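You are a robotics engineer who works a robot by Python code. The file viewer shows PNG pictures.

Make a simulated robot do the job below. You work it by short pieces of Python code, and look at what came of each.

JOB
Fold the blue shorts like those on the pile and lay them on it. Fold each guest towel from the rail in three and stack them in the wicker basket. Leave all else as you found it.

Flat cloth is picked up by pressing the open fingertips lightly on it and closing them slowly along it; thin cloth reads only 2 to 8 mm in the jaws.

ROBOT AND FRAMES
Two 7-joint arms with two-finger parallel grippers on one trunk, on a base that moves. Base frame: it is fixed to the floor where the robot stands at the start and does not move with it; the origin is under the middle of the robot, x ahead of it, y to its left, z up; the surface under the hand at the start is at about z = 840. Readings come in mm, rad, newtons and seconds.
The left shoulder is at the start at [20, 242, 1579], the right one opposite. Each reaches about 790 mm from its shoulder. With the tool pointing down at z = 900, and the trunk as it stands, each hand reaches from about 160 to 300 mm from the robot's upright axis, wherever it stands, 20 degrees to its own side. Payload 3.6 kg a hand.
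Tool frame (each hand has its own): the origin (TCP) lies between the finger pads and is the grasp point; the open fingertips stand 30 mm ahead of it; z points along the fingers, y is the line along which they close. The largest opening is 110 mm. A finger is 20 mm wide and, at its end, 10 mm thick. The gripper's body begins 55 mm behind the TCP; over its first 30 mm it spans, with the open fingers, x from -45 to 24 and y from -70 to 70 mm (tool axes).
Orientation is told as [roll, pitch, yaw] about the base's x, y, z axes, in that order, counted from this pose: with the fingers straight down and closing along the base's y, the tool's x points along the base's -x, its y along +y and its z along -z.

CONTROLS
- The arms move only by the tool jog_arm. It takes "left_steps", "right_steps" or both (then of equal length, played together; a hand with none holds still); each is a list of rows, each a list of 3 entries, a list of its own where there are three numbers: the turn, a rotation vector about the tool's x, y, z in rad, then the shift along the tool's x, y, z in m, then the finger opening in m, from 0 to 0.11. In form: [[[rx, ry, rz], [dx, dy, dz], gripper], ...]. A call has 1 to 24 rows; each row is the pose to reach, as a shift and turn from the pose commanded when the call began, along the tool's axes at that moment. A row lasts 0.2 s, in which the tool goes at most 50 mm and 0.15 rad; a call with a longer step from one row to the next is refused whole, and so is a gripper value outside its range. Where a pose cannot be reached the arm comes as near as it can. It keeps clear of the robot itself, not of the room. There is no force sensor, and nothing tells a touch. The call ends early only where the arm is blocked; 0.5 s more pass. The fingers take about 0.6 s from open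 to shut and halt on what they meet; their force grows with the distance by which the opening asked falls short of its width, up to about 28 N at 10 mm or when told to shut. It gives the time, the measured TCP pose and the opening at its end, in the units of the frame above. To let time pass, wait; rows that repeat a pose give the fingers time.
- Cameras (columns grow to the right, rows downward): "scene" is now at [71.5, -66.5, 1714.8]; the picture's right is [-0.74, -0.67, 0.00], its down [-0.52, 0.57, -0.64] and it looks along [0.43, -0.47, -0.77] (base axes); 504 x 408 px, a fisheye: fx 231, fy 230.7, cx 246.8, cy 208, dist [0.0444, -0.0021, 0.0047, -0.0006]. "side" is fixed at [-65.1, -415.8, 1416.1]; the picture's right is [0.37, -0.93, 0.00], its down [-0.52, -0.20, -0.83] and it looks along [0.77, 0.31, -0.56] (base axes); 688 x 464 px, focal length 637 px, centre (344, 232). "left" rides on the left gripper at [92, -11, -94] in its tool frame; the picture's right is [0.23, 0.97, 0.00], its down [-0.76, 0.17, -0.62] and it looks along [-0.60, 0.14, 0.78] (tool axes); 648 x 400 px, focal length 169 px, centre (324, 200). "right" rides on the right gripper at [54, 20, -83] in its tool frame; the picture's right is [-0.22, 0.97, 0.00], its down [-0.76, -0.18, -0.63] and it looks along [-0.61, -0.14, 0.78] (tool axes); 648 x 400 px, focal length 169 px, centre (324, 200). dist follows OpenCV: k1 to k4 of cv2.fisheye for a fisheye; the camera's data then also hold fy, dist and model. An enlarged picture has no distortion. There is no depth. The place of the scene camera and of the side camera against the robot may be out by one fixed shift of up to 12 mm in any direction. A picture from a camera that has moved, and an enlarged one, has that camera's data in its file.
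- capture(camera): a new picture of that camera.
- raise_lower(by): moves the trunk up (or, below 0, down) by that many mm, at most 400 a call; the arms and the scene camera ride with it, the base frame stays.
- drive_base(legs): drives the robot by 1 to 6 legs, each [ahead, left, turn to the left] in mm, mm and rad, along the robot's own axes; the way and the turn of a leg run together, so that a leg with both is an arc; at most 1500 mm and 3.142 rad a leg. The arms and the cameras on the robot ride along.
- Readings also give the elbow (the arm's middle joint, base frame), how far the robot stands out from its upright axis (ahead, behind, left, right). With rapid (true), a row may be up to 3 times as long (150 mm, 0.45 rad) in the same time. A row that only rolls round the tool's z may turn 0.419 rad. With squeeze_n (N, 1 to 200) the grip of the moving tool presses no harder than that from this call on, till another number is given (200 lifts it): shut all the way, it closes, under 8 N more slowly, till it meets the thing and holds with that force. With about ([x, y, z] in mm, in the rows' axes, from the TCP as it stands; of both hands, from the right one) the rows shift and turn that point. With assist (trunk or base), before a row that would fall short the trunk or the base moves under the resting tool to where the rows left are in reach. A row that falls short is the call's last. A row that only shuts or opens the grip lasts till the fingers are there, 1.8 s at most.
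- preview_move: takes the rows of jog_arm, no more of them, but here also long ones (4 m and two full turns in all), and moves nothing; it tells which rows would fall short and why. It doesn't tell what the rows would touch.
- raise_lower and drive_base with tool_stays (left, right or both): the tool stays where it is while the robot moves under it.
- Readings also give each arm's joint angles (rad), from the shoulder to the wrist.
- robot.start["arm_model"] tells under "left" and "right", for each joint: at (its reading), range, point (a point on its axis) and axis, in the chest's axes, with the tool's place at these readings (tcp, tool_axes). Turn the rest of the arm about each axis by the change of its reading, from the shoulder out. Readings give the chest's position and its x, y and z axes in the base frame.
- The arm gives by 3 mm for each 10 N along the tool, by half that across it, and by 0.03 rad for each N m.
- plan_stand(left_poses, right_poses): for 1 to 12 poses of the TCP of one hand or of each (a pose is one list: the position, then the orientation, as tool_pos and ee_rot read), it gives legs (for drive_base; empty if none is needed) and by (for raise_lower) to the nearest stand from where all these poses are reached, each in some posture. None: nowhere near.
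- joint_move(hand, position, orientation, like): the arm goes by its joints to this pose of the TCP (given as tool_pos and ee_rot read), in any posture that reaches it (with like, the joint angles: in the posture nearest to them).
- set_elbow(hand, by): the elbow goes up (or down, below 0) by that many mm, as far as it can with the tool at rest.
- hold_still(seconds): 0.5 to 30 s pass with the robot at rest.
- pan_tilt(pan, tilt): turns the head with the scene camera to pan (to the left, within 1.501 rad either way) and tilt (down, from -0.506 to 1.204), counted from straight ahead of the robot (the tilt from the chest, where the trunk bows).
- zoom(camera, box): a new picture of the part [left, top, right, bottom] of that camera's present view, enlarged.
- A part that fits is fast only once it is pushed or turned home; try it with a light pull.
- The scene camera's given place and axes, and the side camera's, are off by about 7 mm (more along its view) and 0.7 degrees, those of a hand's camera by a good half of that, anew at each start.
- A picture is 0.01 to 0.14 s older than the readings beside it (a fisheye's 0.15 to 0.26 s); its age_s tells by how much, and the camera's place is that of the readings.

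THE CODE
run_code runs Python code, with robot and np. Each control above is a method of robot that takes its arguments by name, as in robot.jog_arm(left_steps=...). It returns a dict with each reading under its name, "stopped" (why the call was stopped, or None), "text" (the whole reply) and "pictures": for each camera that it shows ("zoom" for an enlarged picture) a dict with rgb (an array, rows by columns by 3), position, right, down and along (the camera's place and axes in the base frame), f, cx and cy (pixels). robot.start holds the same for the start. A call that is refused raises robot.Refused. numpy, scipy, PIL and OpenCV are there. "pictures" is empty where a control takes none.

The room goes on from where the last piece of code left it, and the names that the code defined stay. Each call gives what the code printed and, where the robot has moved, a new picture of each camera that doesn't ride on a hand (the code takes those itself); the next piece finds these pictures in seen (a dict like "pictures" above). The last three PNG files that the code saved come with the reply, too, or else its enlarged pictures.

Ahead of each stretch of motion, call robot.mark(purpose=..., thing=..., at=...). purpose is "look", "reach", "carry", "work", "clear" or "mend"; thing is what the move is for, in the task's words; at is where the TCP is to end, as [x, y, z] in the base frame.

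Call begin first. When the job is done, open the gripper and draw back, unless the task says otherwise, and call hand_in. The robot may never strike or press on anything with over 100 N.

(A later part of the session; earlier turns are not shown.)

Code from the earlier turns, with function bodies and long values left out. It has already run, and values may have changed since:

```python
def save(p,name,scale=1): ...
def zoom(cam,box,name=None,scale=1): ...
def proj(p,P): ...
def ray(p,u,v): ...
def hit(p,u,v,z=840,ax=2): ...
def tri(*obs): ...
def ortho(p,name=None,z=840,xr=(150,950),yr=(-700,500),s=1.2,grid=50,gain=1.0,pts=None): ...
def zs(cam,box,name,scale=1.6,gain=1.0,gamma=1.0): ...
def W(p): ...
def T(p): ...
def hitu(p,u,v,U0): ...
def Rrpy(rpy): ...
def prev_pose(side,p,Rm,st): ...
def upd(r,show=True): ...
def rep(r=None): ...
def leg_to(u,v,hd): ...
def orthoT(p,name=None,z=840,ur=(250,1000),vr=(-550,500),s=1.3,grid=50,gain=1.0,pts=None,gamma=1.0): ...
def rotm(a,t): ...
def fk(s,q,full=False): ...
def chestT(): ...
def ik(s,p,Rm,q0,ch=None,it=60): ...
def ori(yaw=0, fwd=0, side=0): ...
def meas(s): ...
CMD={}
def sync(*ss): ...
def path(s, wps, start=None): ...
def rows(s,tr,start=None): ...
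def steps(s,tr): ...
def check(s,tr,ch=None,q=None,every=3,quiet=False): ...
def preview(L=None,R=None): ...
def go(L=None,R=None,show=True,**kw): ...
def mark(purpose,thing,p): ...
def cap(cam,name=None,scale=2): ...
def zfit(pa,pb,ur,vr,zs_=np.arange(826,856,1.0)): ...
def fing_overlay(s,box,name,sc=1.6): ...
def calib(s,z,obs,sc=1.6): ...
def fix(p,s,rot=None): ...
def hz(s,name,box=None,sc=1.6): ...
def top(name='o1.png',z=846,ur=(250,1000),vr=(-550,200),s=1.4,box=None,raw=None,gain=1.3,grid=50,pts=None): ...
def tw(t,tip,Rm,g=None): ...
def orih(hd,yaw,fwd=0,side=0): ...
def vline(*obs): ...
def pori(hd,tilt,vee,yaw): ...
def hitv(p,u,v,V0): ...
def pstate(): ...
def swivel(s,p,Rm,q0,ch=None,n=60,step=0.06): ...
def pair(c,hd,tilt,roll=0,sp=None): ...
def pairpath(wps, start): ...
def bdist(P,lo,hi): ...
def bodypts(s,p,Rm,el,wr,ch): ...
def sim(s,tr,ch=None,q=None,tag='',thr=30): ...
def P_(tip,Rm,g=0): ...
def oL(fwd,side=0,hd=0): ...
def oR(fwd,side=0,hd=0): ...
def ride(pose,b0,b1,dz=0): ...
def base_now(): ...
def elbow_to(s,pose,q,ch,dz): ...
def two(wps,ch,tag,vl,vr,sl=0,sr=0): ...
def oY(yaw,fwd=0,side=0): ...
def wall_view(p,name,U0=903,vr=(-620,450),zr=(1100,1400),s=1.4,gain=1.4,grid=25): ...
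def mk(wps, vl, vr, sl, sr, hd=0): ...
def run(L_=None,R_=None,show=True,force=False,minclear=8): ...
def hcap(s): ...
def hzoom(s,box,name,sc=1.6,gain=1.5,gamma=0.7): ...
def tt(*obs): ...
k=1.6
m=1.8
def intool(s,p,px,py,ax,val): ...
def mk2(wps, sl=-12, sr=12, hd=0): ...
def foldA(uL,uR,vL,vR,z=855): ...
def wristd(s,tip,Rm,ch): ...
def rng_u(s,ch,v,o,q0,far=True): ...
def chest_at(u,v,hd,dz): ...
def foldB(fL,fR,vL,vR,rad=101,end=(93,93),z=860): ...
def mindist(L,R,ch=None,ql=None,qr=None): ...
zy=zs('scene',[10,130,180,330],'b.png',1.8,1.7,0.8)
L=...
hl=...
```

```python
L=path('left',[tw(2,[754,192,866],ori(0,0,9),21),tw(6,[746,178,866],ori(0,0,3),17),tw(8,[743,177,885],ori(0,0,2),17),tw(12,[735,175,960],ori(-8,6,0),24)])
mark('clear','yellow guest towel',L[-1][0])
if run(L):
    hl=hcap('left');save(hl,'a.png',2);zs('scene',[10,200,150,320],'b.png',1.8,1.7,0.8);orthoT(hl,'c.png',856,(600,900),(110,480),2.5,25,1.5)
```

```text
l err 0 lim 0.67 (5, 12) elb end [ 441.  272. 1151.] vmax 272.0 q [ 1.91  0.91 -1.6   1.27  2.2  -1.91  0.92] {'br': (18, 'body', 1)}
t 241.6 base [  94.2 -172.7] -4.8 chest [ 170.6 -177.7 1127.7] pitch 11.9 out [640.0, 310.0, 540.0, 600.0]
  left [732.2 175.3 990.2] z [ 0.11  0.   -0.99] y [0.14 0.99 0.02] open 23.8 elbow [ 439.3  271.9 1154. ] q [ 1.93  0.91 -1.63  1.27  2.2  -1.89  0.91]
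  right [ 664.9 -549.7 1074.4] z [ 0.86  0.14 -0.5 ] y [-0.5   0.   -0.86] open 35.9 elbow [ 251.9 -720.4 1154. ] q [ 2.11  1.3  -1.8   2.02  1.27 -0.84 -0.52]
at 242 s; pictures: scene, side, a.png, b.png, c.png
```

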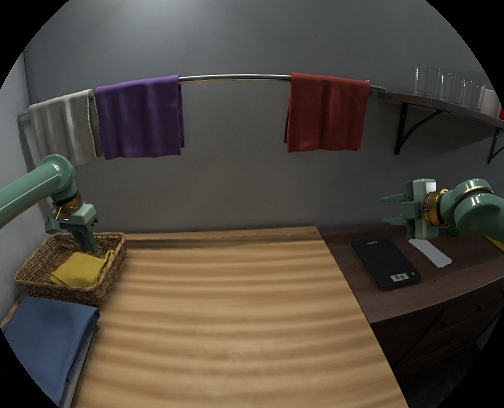

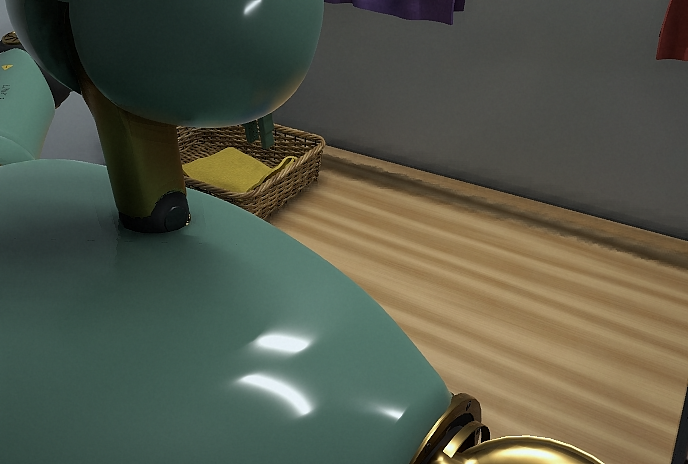

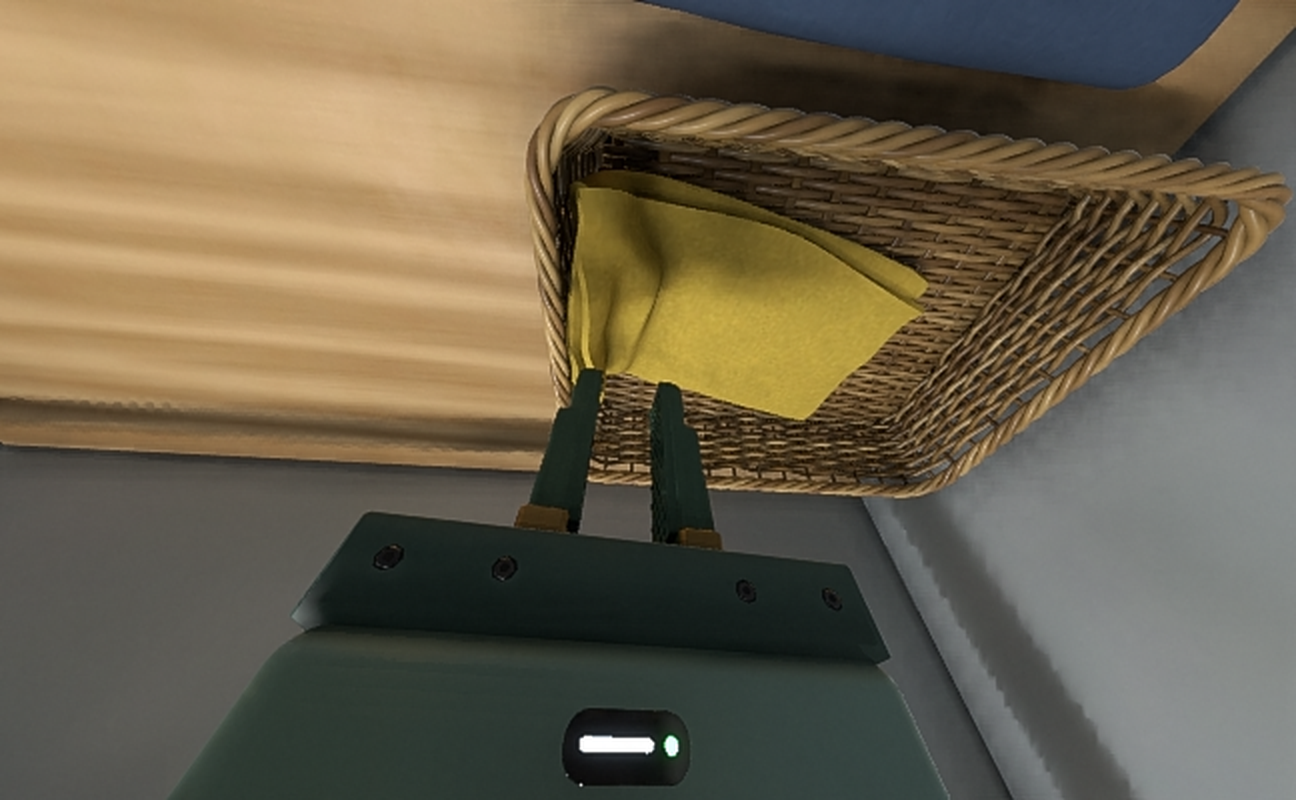

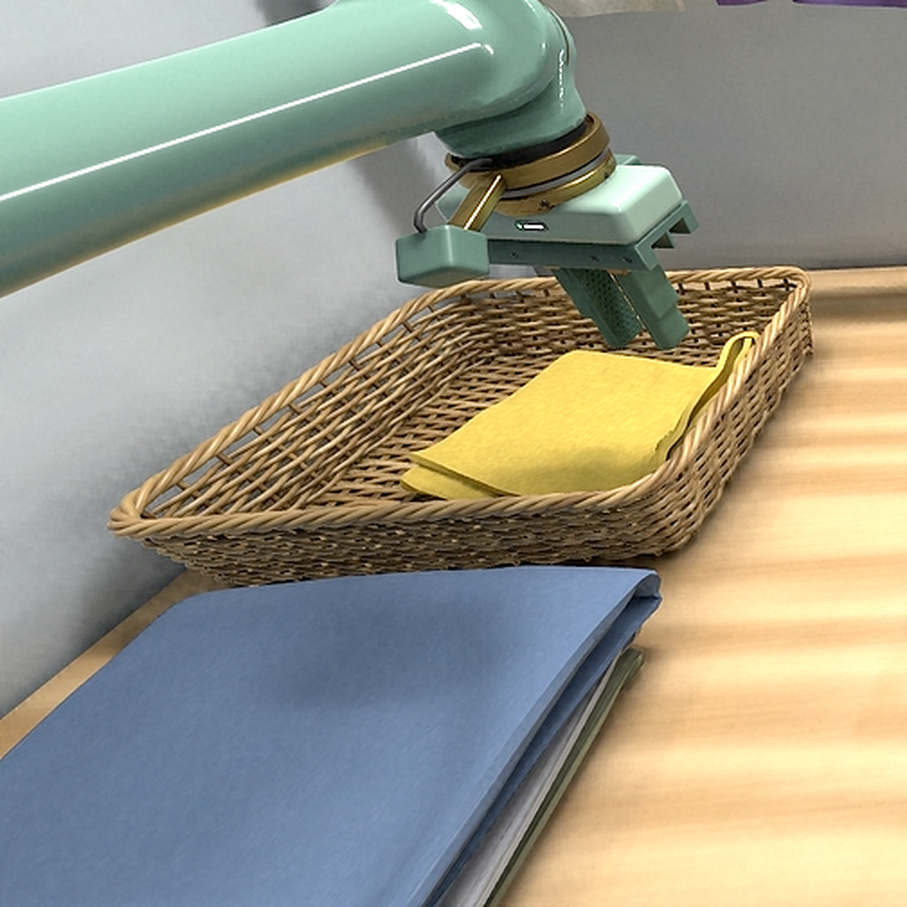

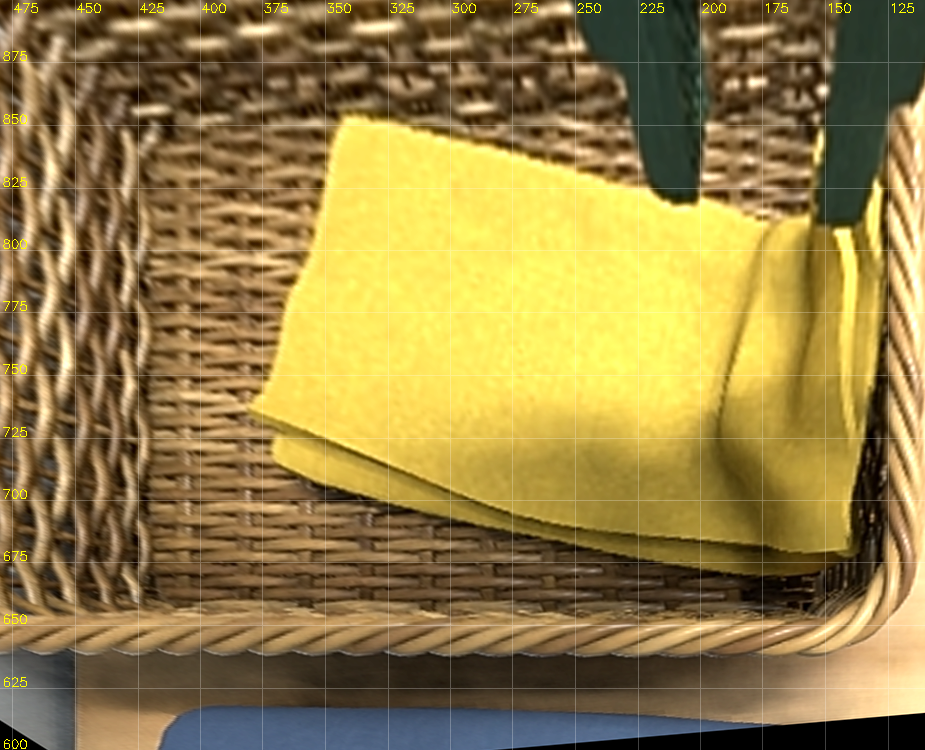

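```python
zy=zs('scene',[10,200,150,320],'b.png',1.8,1.7,0.8);sd=cap('side');zd=zs('side',[170,110,330,220],'a.png',1.6,1.6,0.8)
print('B corner',tt((zy,410/m,457/m),(hl,922/2,312/2)),'far left',tt((zy,572/m,351/m),(hl,803/2,419/2)),'near left',tt((zy,401/m,478/m),(hl,927/2,290/2)))
print('top of climbing edge',tt((zy,748/m,335/m),(sd,291,157)))
orthoT(hl,'c.png',848,(600,900),(110,480),2.5,25,1.5)
```

```text
B corner (array([732.1, 374.7, 862.7]), [1.3, 1.3]) far left (array([837.4, 331.7, 868.2]), [1.6, 1.6]) near left (array([719.7, 374.1, 855.3]), [1.3, 1.3])
top of climbing edge (array([739.1, 118.1, 952.1]), [0.7, 0.7])
at 242 s; pictures: b.png, a.png, c.png
```

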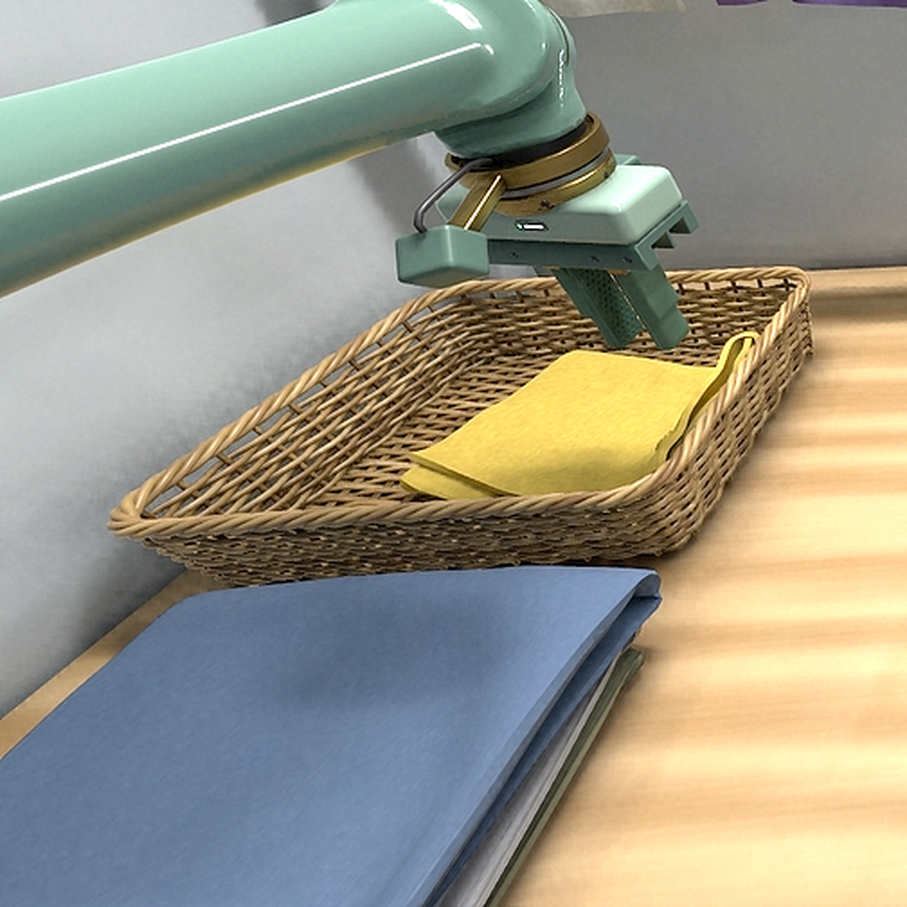

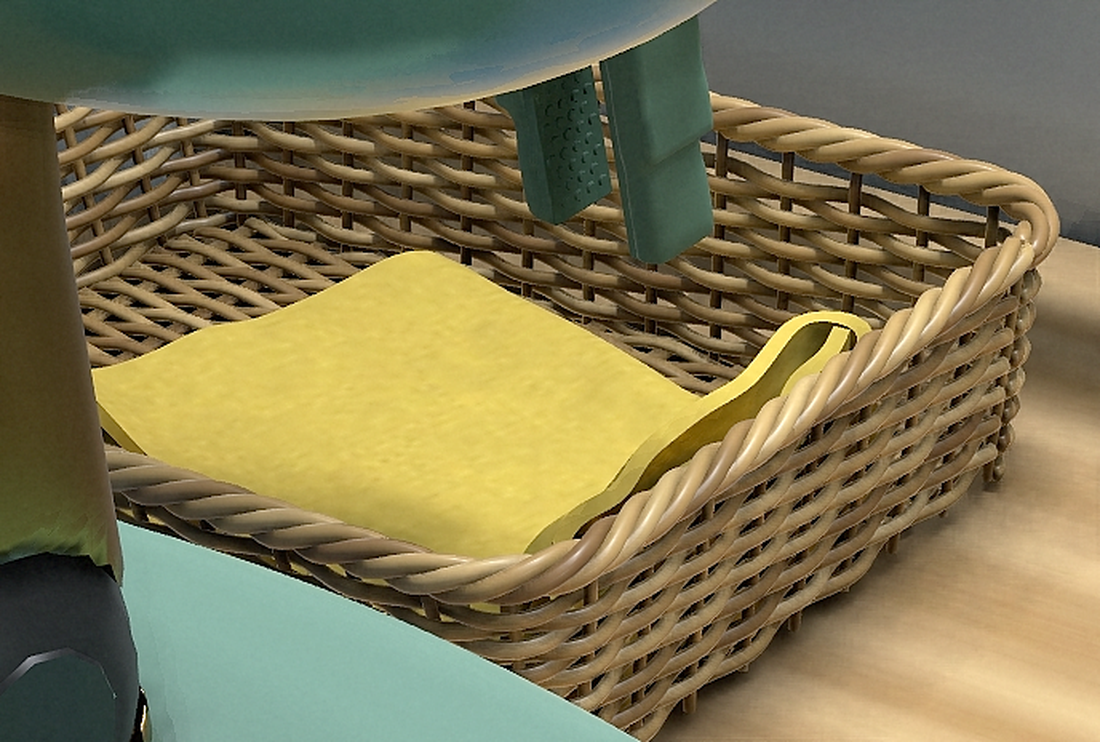

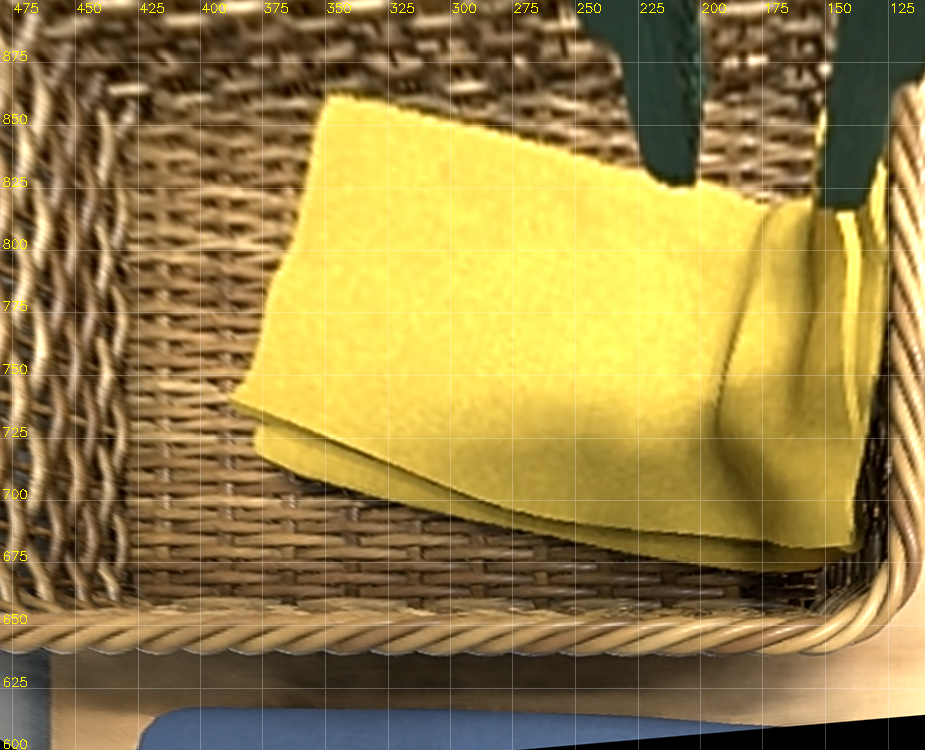

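```python
L=path('left',[tw(5,[760,275,915],ori(-12,10,0),34),tw(8,[767,303,872],ori(-12.5,12,0),36),tw(11,[767,304,858],ori(-12.5,12,0),36)])
mark('mend','yellow guest towel',[751,363,888])
if run(L):
    print('defl',(meas('left')[0]-CMD['left'][0]).round(1));hz('left','a.png',[200,110,420,250])
```

```text
l err 0 lim 0.68 (5, 1) elb end [ 434.  280. 1101.] vmax 283.0 q [ 1.67  0.94 -1.55  0.88  2.   -1.5   0.24] {'bn': (9, 'cam', 11)}
t 244.5 base [  94.2 -172.7] -4.8 chest [ 170.  -178.1 1127.7] pitch 11.9 out [650.0, 310.0, 590.0, 600.0]
  left [760.4 304.1 890.7] z [ 0.21 -0.   -0.98] y [0.21 0.98 0.04] open 35.9 elbow [ 433.1  280.9 1099. ] q [ 1.64  0.95 -1.49  0.88  1.98 -1.52  0.24]
  right [ 664.6 -550.  1074.5] z [ 0.86  0.14 -0.5 ] y [-0.5   0.   -0.86] open 35.9 elbow [ 251.9 -720.4 1154. ] q [ 2.11  1.3  -1.8   2.02  1.27 -0.84 -0.52]
defl [-0.4  0.1  3.4]
at 245 s; pictures: scene, side, a.png
```

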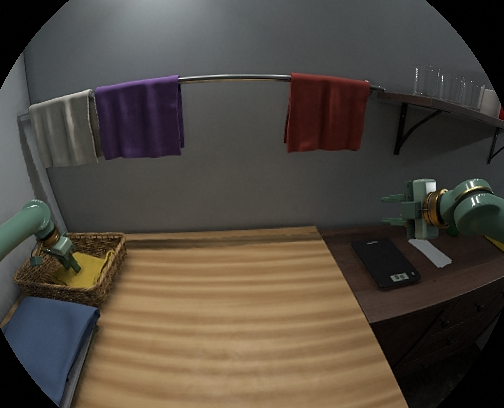

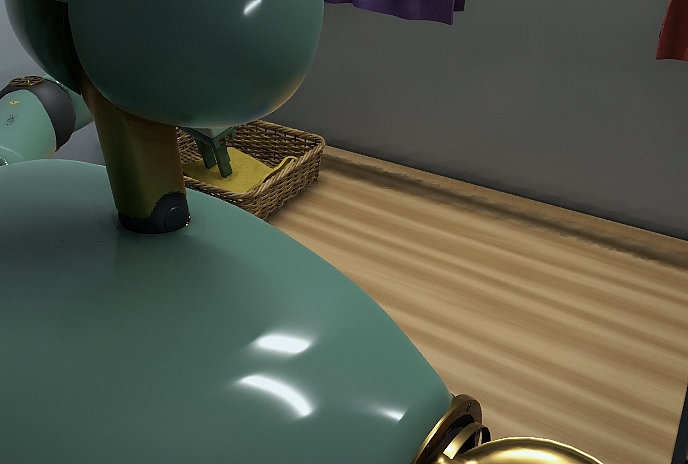

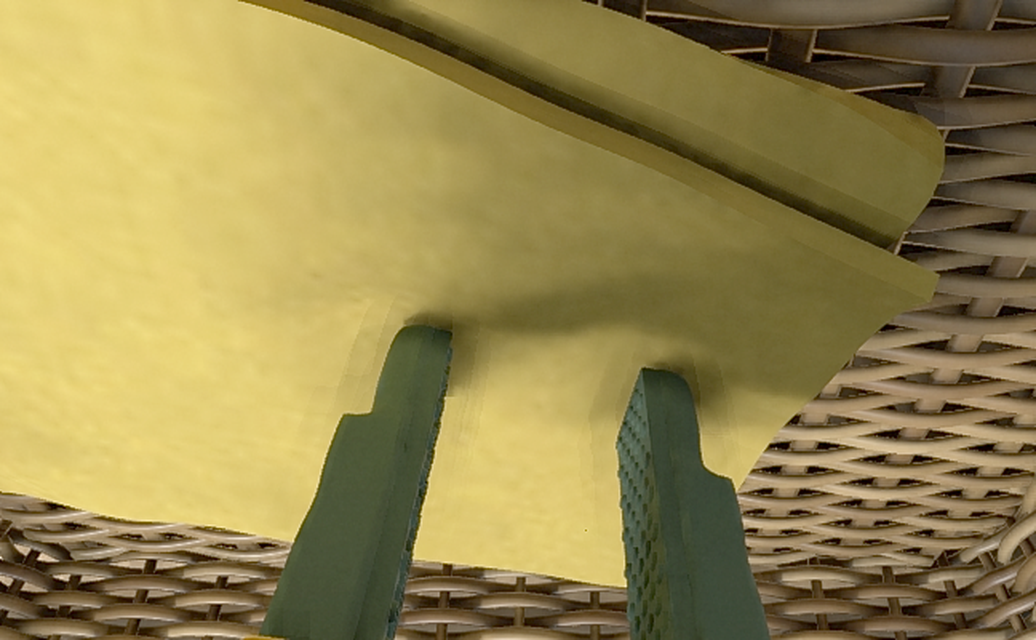

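```python
L=path('left',[tw(1,[767,305,860.3],ori(-12.5,12,0),36),tw(10,[758,362,860.3],ori(1,12,0),36)])
if run(L):
    print('defl',(meas('left')[0]-CMD['left'][0]).round(1))
    hl=hcap('left');save(hl,'a.png',2);zs('scene',[10,200,150,320],'b.png',1.8,1.7,0.8);zb=top('c.png',912,(580,930),(80,500),2.2,gain=1.8,grid=25)
```

```text
l err 0 lim 0.61 (4, 10) elb end [ 437.  275. 1098.] vmax 279.0 q [ 1.64  0.93 -1.47  0.64  2.02 -1.54  0.26] {'bn': (11, 'cam', 1), 'bl': (8, 'body', 10)}
t 246.9 base [  94.2 -172.7] -4.8 chest [ 170.1 -178.  1127.6] pitch 11.9 out [640.0, 310.0, 640.0, 600.0]
  left [751.8 360.8 891.1] z [ 0.21 -0.01 -0.98] y [-0.01  1.   -0.01] open 35.7 elbow [ 435.2  277.1 1096.8] q [ 1.63  0.93 -1.45  0.65  2.02 -1.54  0.26]
  right [ 664.7 -549.9 1074.7] z [ 0.86  0.14 -0.5 ] y [-0.5   0.   -0.86] open 35.9 elbow [ 251.9 -720.4 1154. ] q [ 2.11  1.3  -1.8   2.02  1.27 -0.84 -0.52]
defl [-0.  -1.2  1.5]
at 247 s; pictures: scene, side, a.png, b.png, c.png
```

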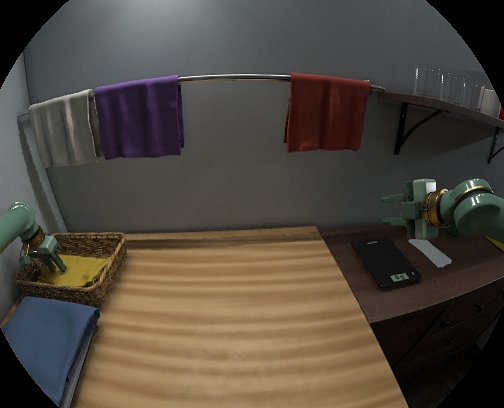

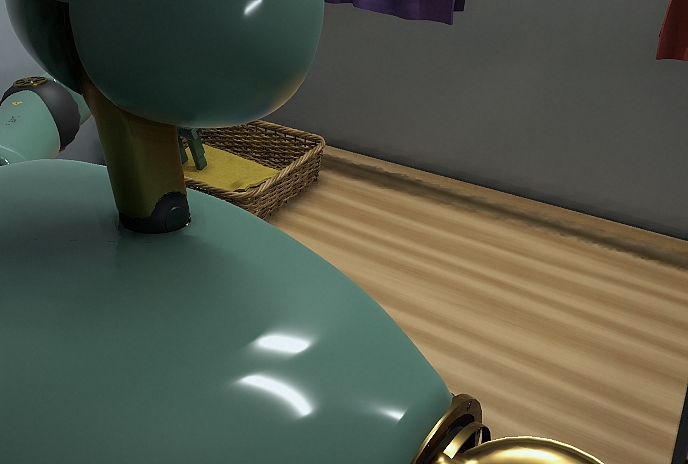

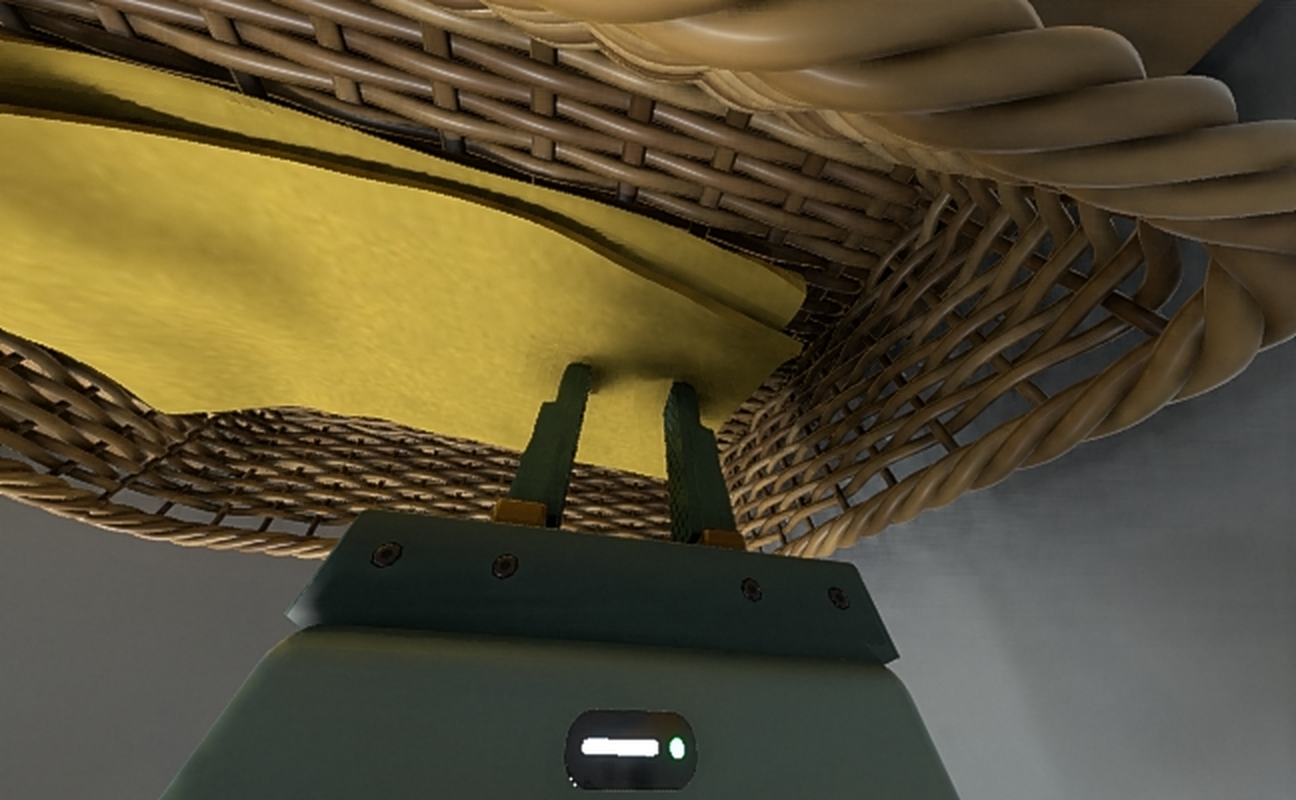

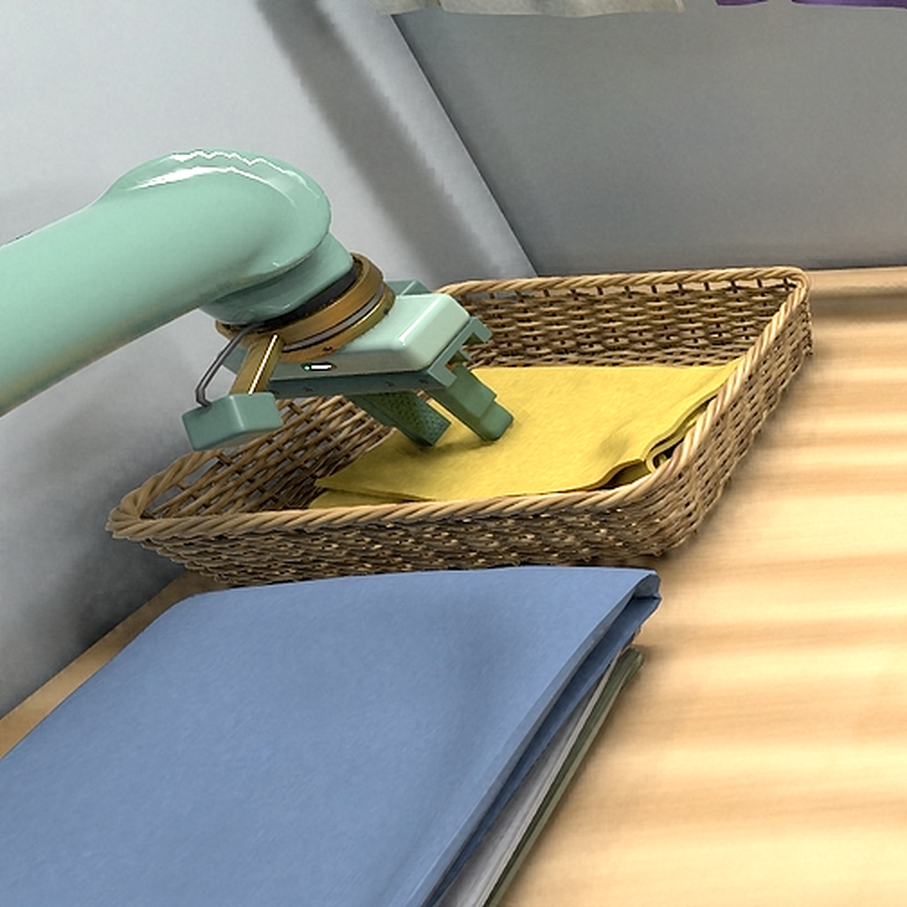

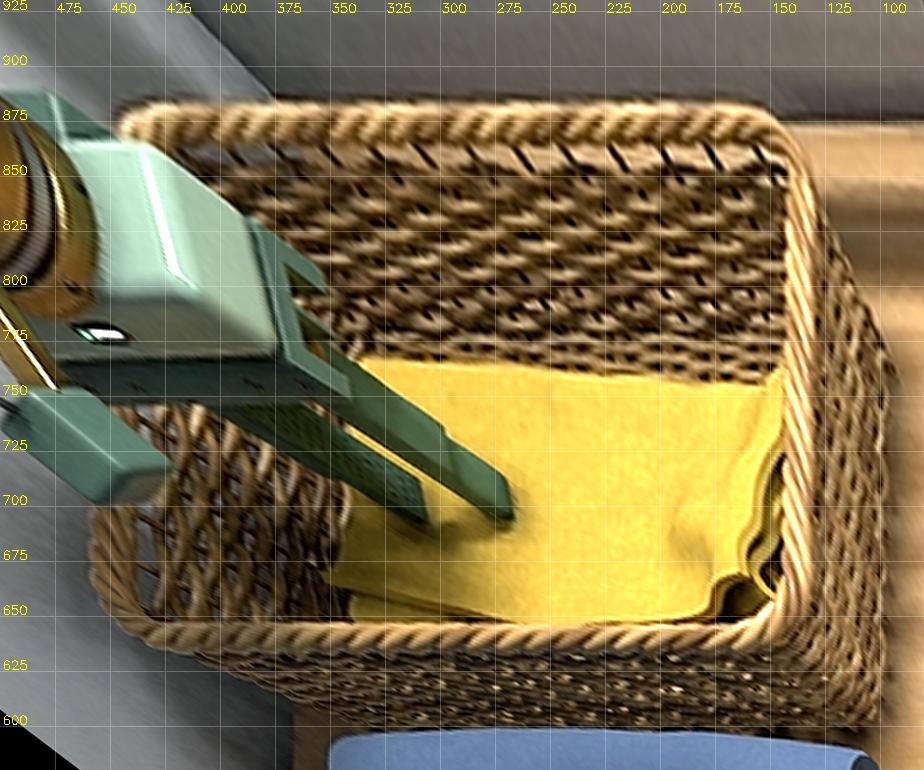

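```python
L=path('left',[tw(3,[757,358,890],ori(0,12,0),36),tw(9,[755,290,1000],ori(-22,22,0),40)])
mark('clear','yellow guest towel',L[-1][0])
if run(L):
    hl=hcap('left');save(hl,'a.png',2);zs('scene',[10,200,150,320],'b.png',1.8,1.7,0.8);orthoT(hl,'c.png',860,(600,900),(110,480),2.5,25,1.5)
```

```text
l err 0 lim 0.62 (4, 1) elb end [ 391.  316. 1141.] vmax 316.0 q [ 1.86  1.12 -1.42  1.24  1.97 -1.7   0.33] {'bn': (17, 'cam', 1), 'bl': (14, 'body', 1)}
t 249.2 base [  94.2 -172.7] -4.8 chest [ 170.8 -177.7 1127.3] pitch 11.9 out [640.0, 310.0, 580.0, 600.0]
  left [ 743.7  290.3 1027.4] z [ 0.38 -0.   -0.93] y [0.34 0.93 0.14] open 39.6 elbow [ 388.9  318.2 1143. ] q [ 1.88  1.13 -1.45  1.25  1.98 -1.68  0.33]
  right [ 665.  -549.4 1074.5] z [ 0.86  0.14 -0.5 ] y [-0.5   0.   -0.86] open 35.9 elbow [ 251.8 -720.5 1153. ] q [ 2.11  1.3  -1.8   2.02  1.27 -0.84 -0.52]
at 249 s; pictures: scene, side, a.png, b.png, c.png
```

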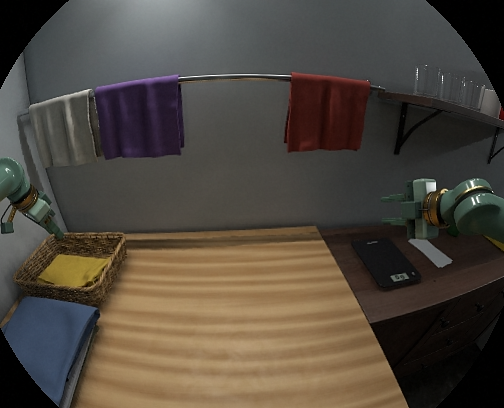

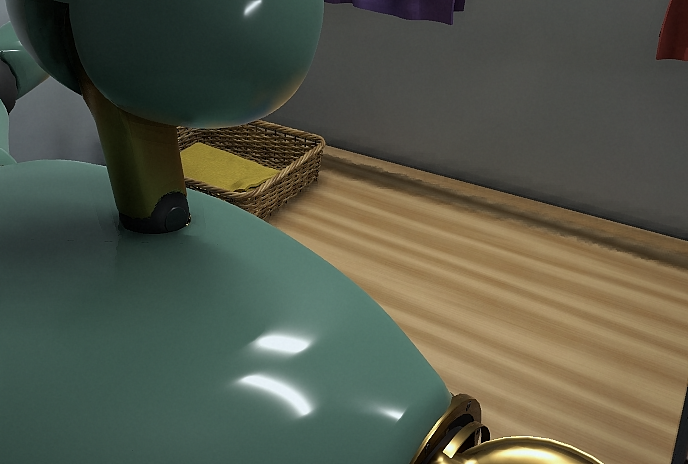

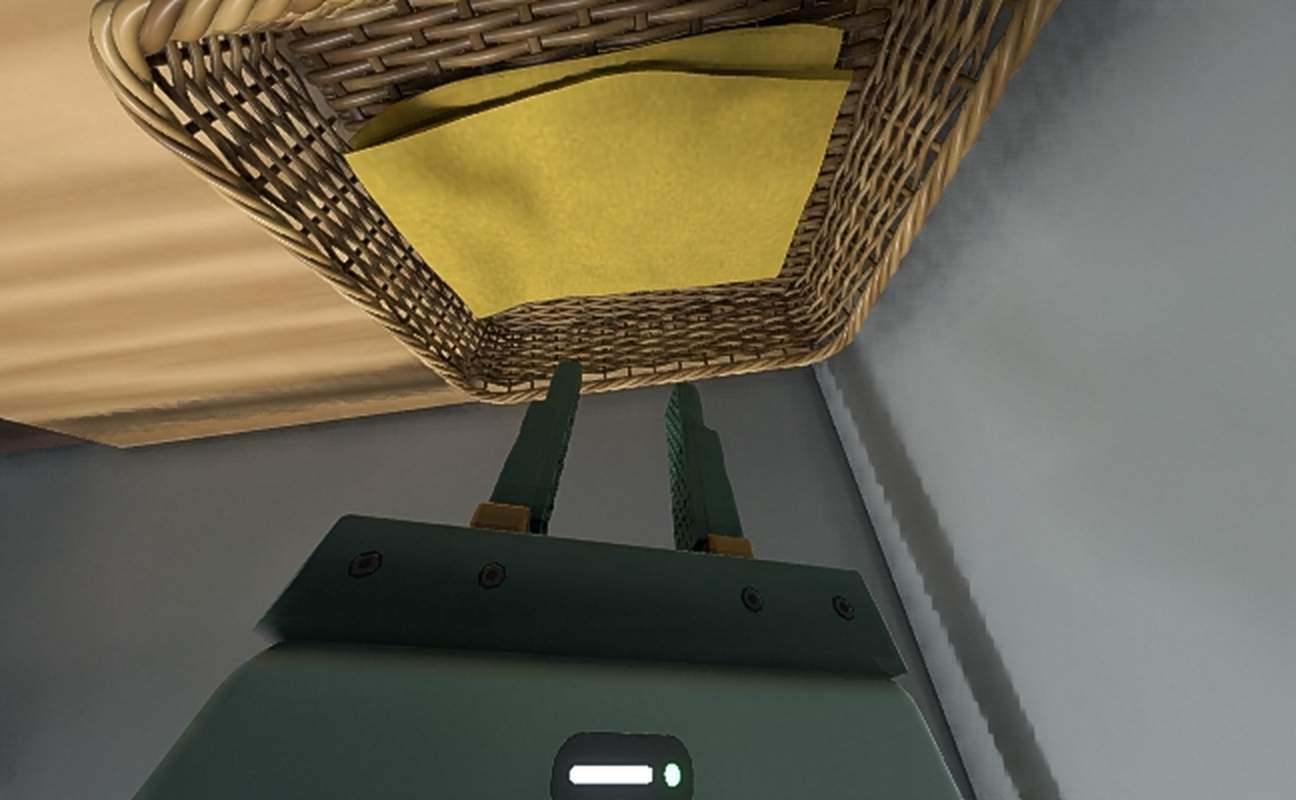

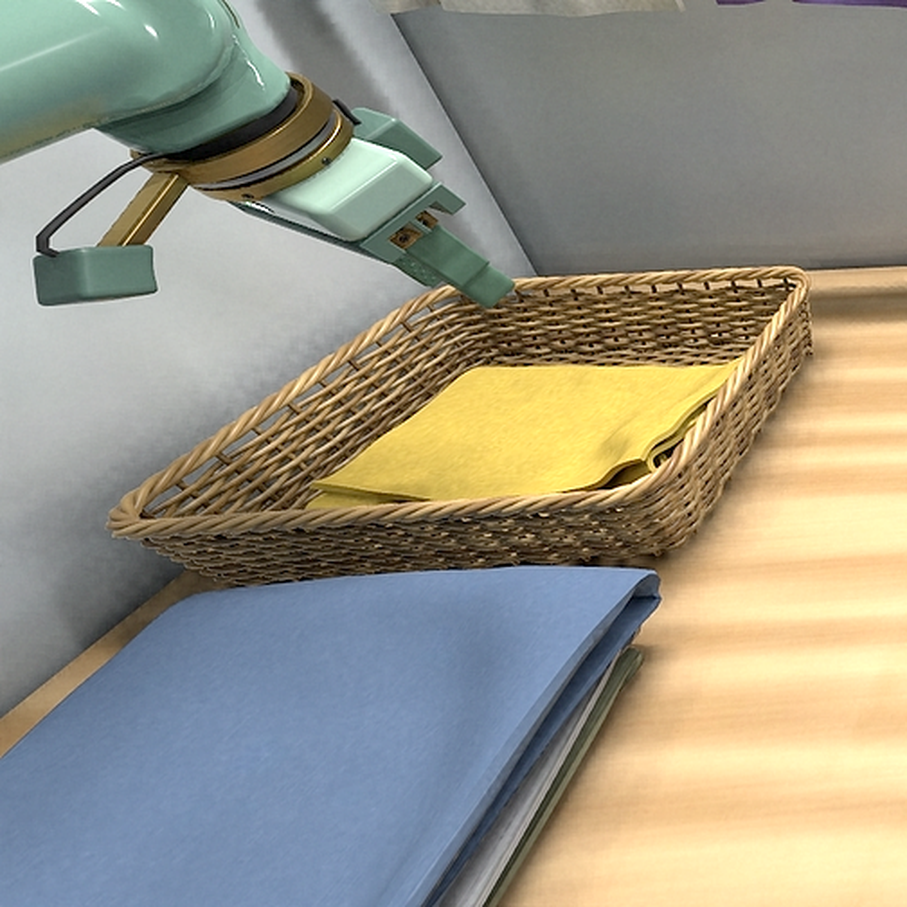

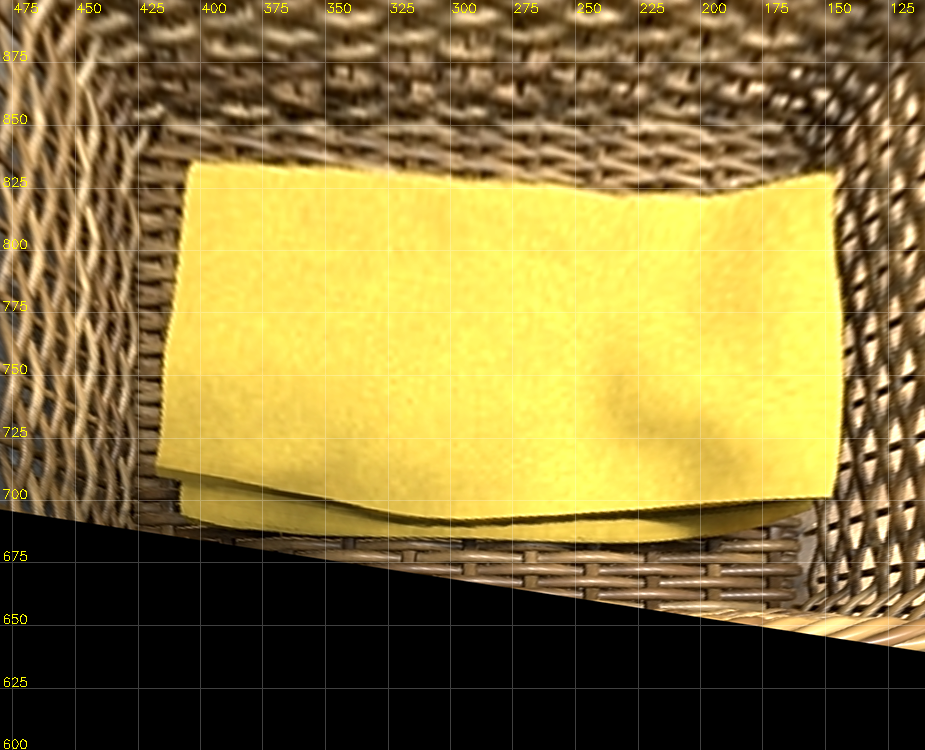

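```python
zq=zs('scene',[75,250,125,295],'a.png',1.8,1.9,0.75);zd=zs('side',[210,150,300,205],'b.png',1.6,1.8,0.75);zl=hzoom('left',[150,20,290,175],'c.png',1.6,1.5,0.75)
```

```text
at 249 s; pictures: a.png, b.png, c.png
```

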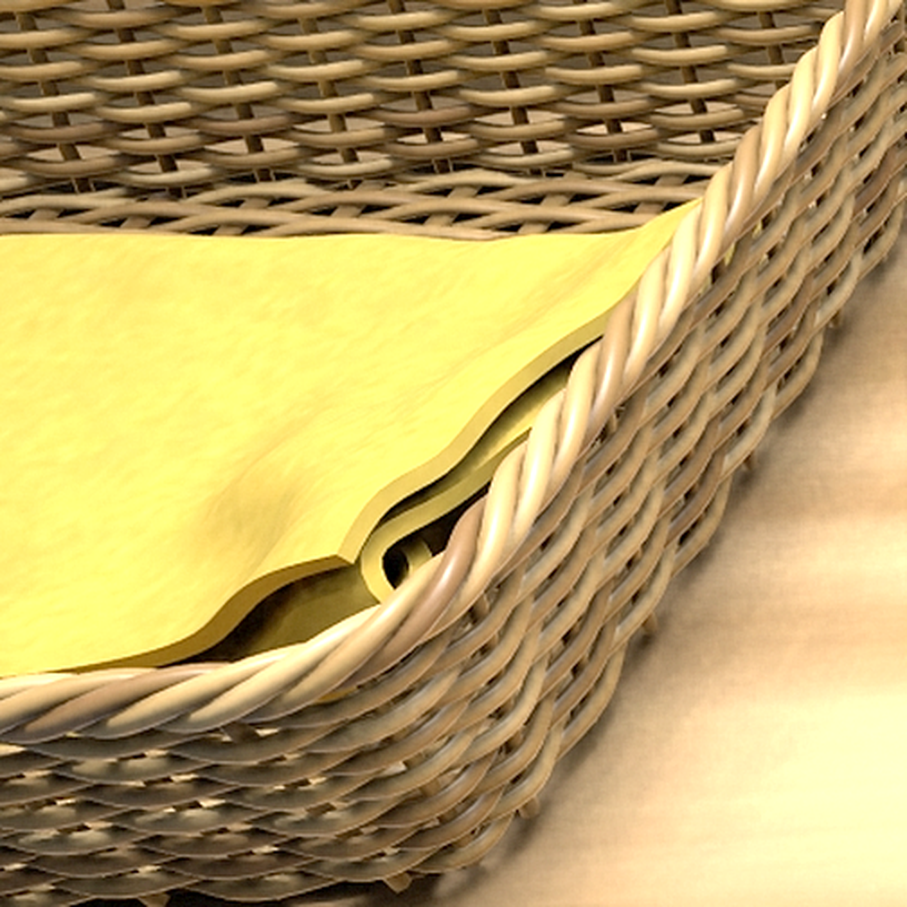

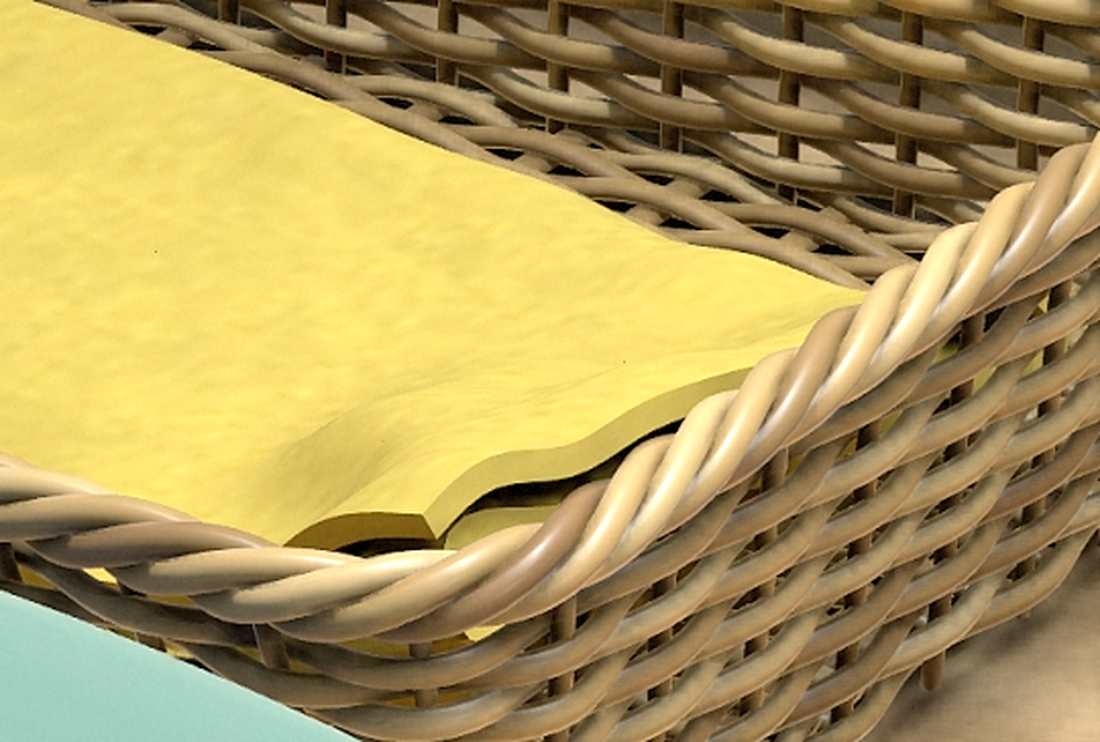

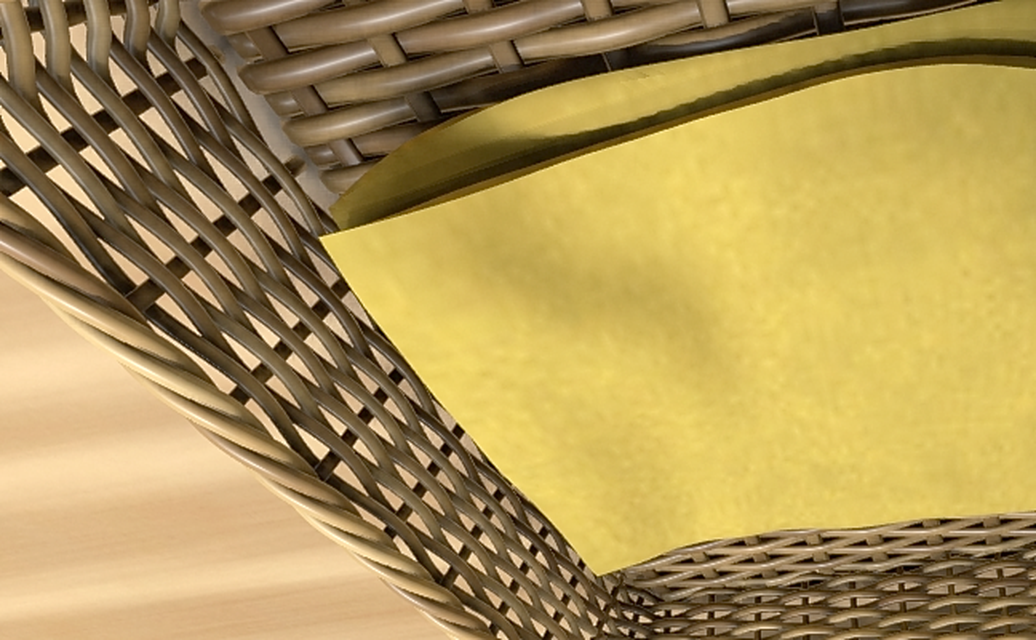

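```python
print('B corner',tt((zq,345/m,557/m),(zl,320/k,237/k)),tt((zd,428/k,516/k),(zl,320/k,237/k)))
print('far right corner',tt((zq,715/m,195/m),(zl,595/k,573/k)))
for px in [(363,560),(385,520),(390,600),(420,545),(470,480),(500,400),(590,330)]: print(px,hitv(zq,px[0]/m,px[1]/m,163))
```

```text
B corner (array([687.6, 176.8, 895.8]), [2.2, 2.2]) (array([689. , 177.7, 899.5]), [0.5, 0.5])
far right corner (array([804.1, 166.8, 883.5]), [2.8, 2.8])
(363, 560) [673.9 163.  906.3]
(385, 520) [681.9 163.  908. ]
(390, 600) [674.8 163.  894.2]
(420, 545) [685.9 163.  896.5]
(470, 480) [702.6 163.  895.9]
(500, 400) [717.4 163.  902.6]
(590, 330) [746.1 163.  893.5]
at 249 s; pictures: none, as the robot has not moved
```

```python
L=path('left',[tw(9,[748,165,935],ori(0,0,0),40)])
mark('mend','yellow guest towel',L[-1][0])
if run(L):
    hl=hcap('left');save(hl,'a.png',2);zl=hzoom('left',[250,70,420,240],'b.png',1.7,1.6,0.7);orthoT(hl,'c.png',875,(620,880),(110,330),3.5,25,1.6)
```

```text
l err 0 lim 0.6 (5, 9) elb end [ 468.  239. 1142.] vmax 314.0 q [ 1.86  0.78 -1.62  1.05  2.26 -1.97  1.  ] {}
t 251.4 base [  94.2 -172.7] -4.8 chest [ 170.1 -177.7 1128.7] pitch 11.8 out [680.0, 310.0, 500.0, 600.0]
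  left [747.6 165.1 964.8] z [ 0.  0. -1.] y [0. 1. 0.] open 39.6 elbow [ 467.6  238.  1145.9] q [ 1.87  0.78 -1.65  1.05  2.27 -1.94  0.99]
  right [ 664.9 -549.5 1074.5] z [ 0.86  0.14 -0.5 ] y [-0.5   0.   -0.86] open 35.9 elbow [ 251.7 -720.5 1154. ] q [ 2.1   1.3  -1.8   2.02  1.27 -0.83 -0.52]
at 251 s; pictures: scene, side, a.png, b.png, c.png
```

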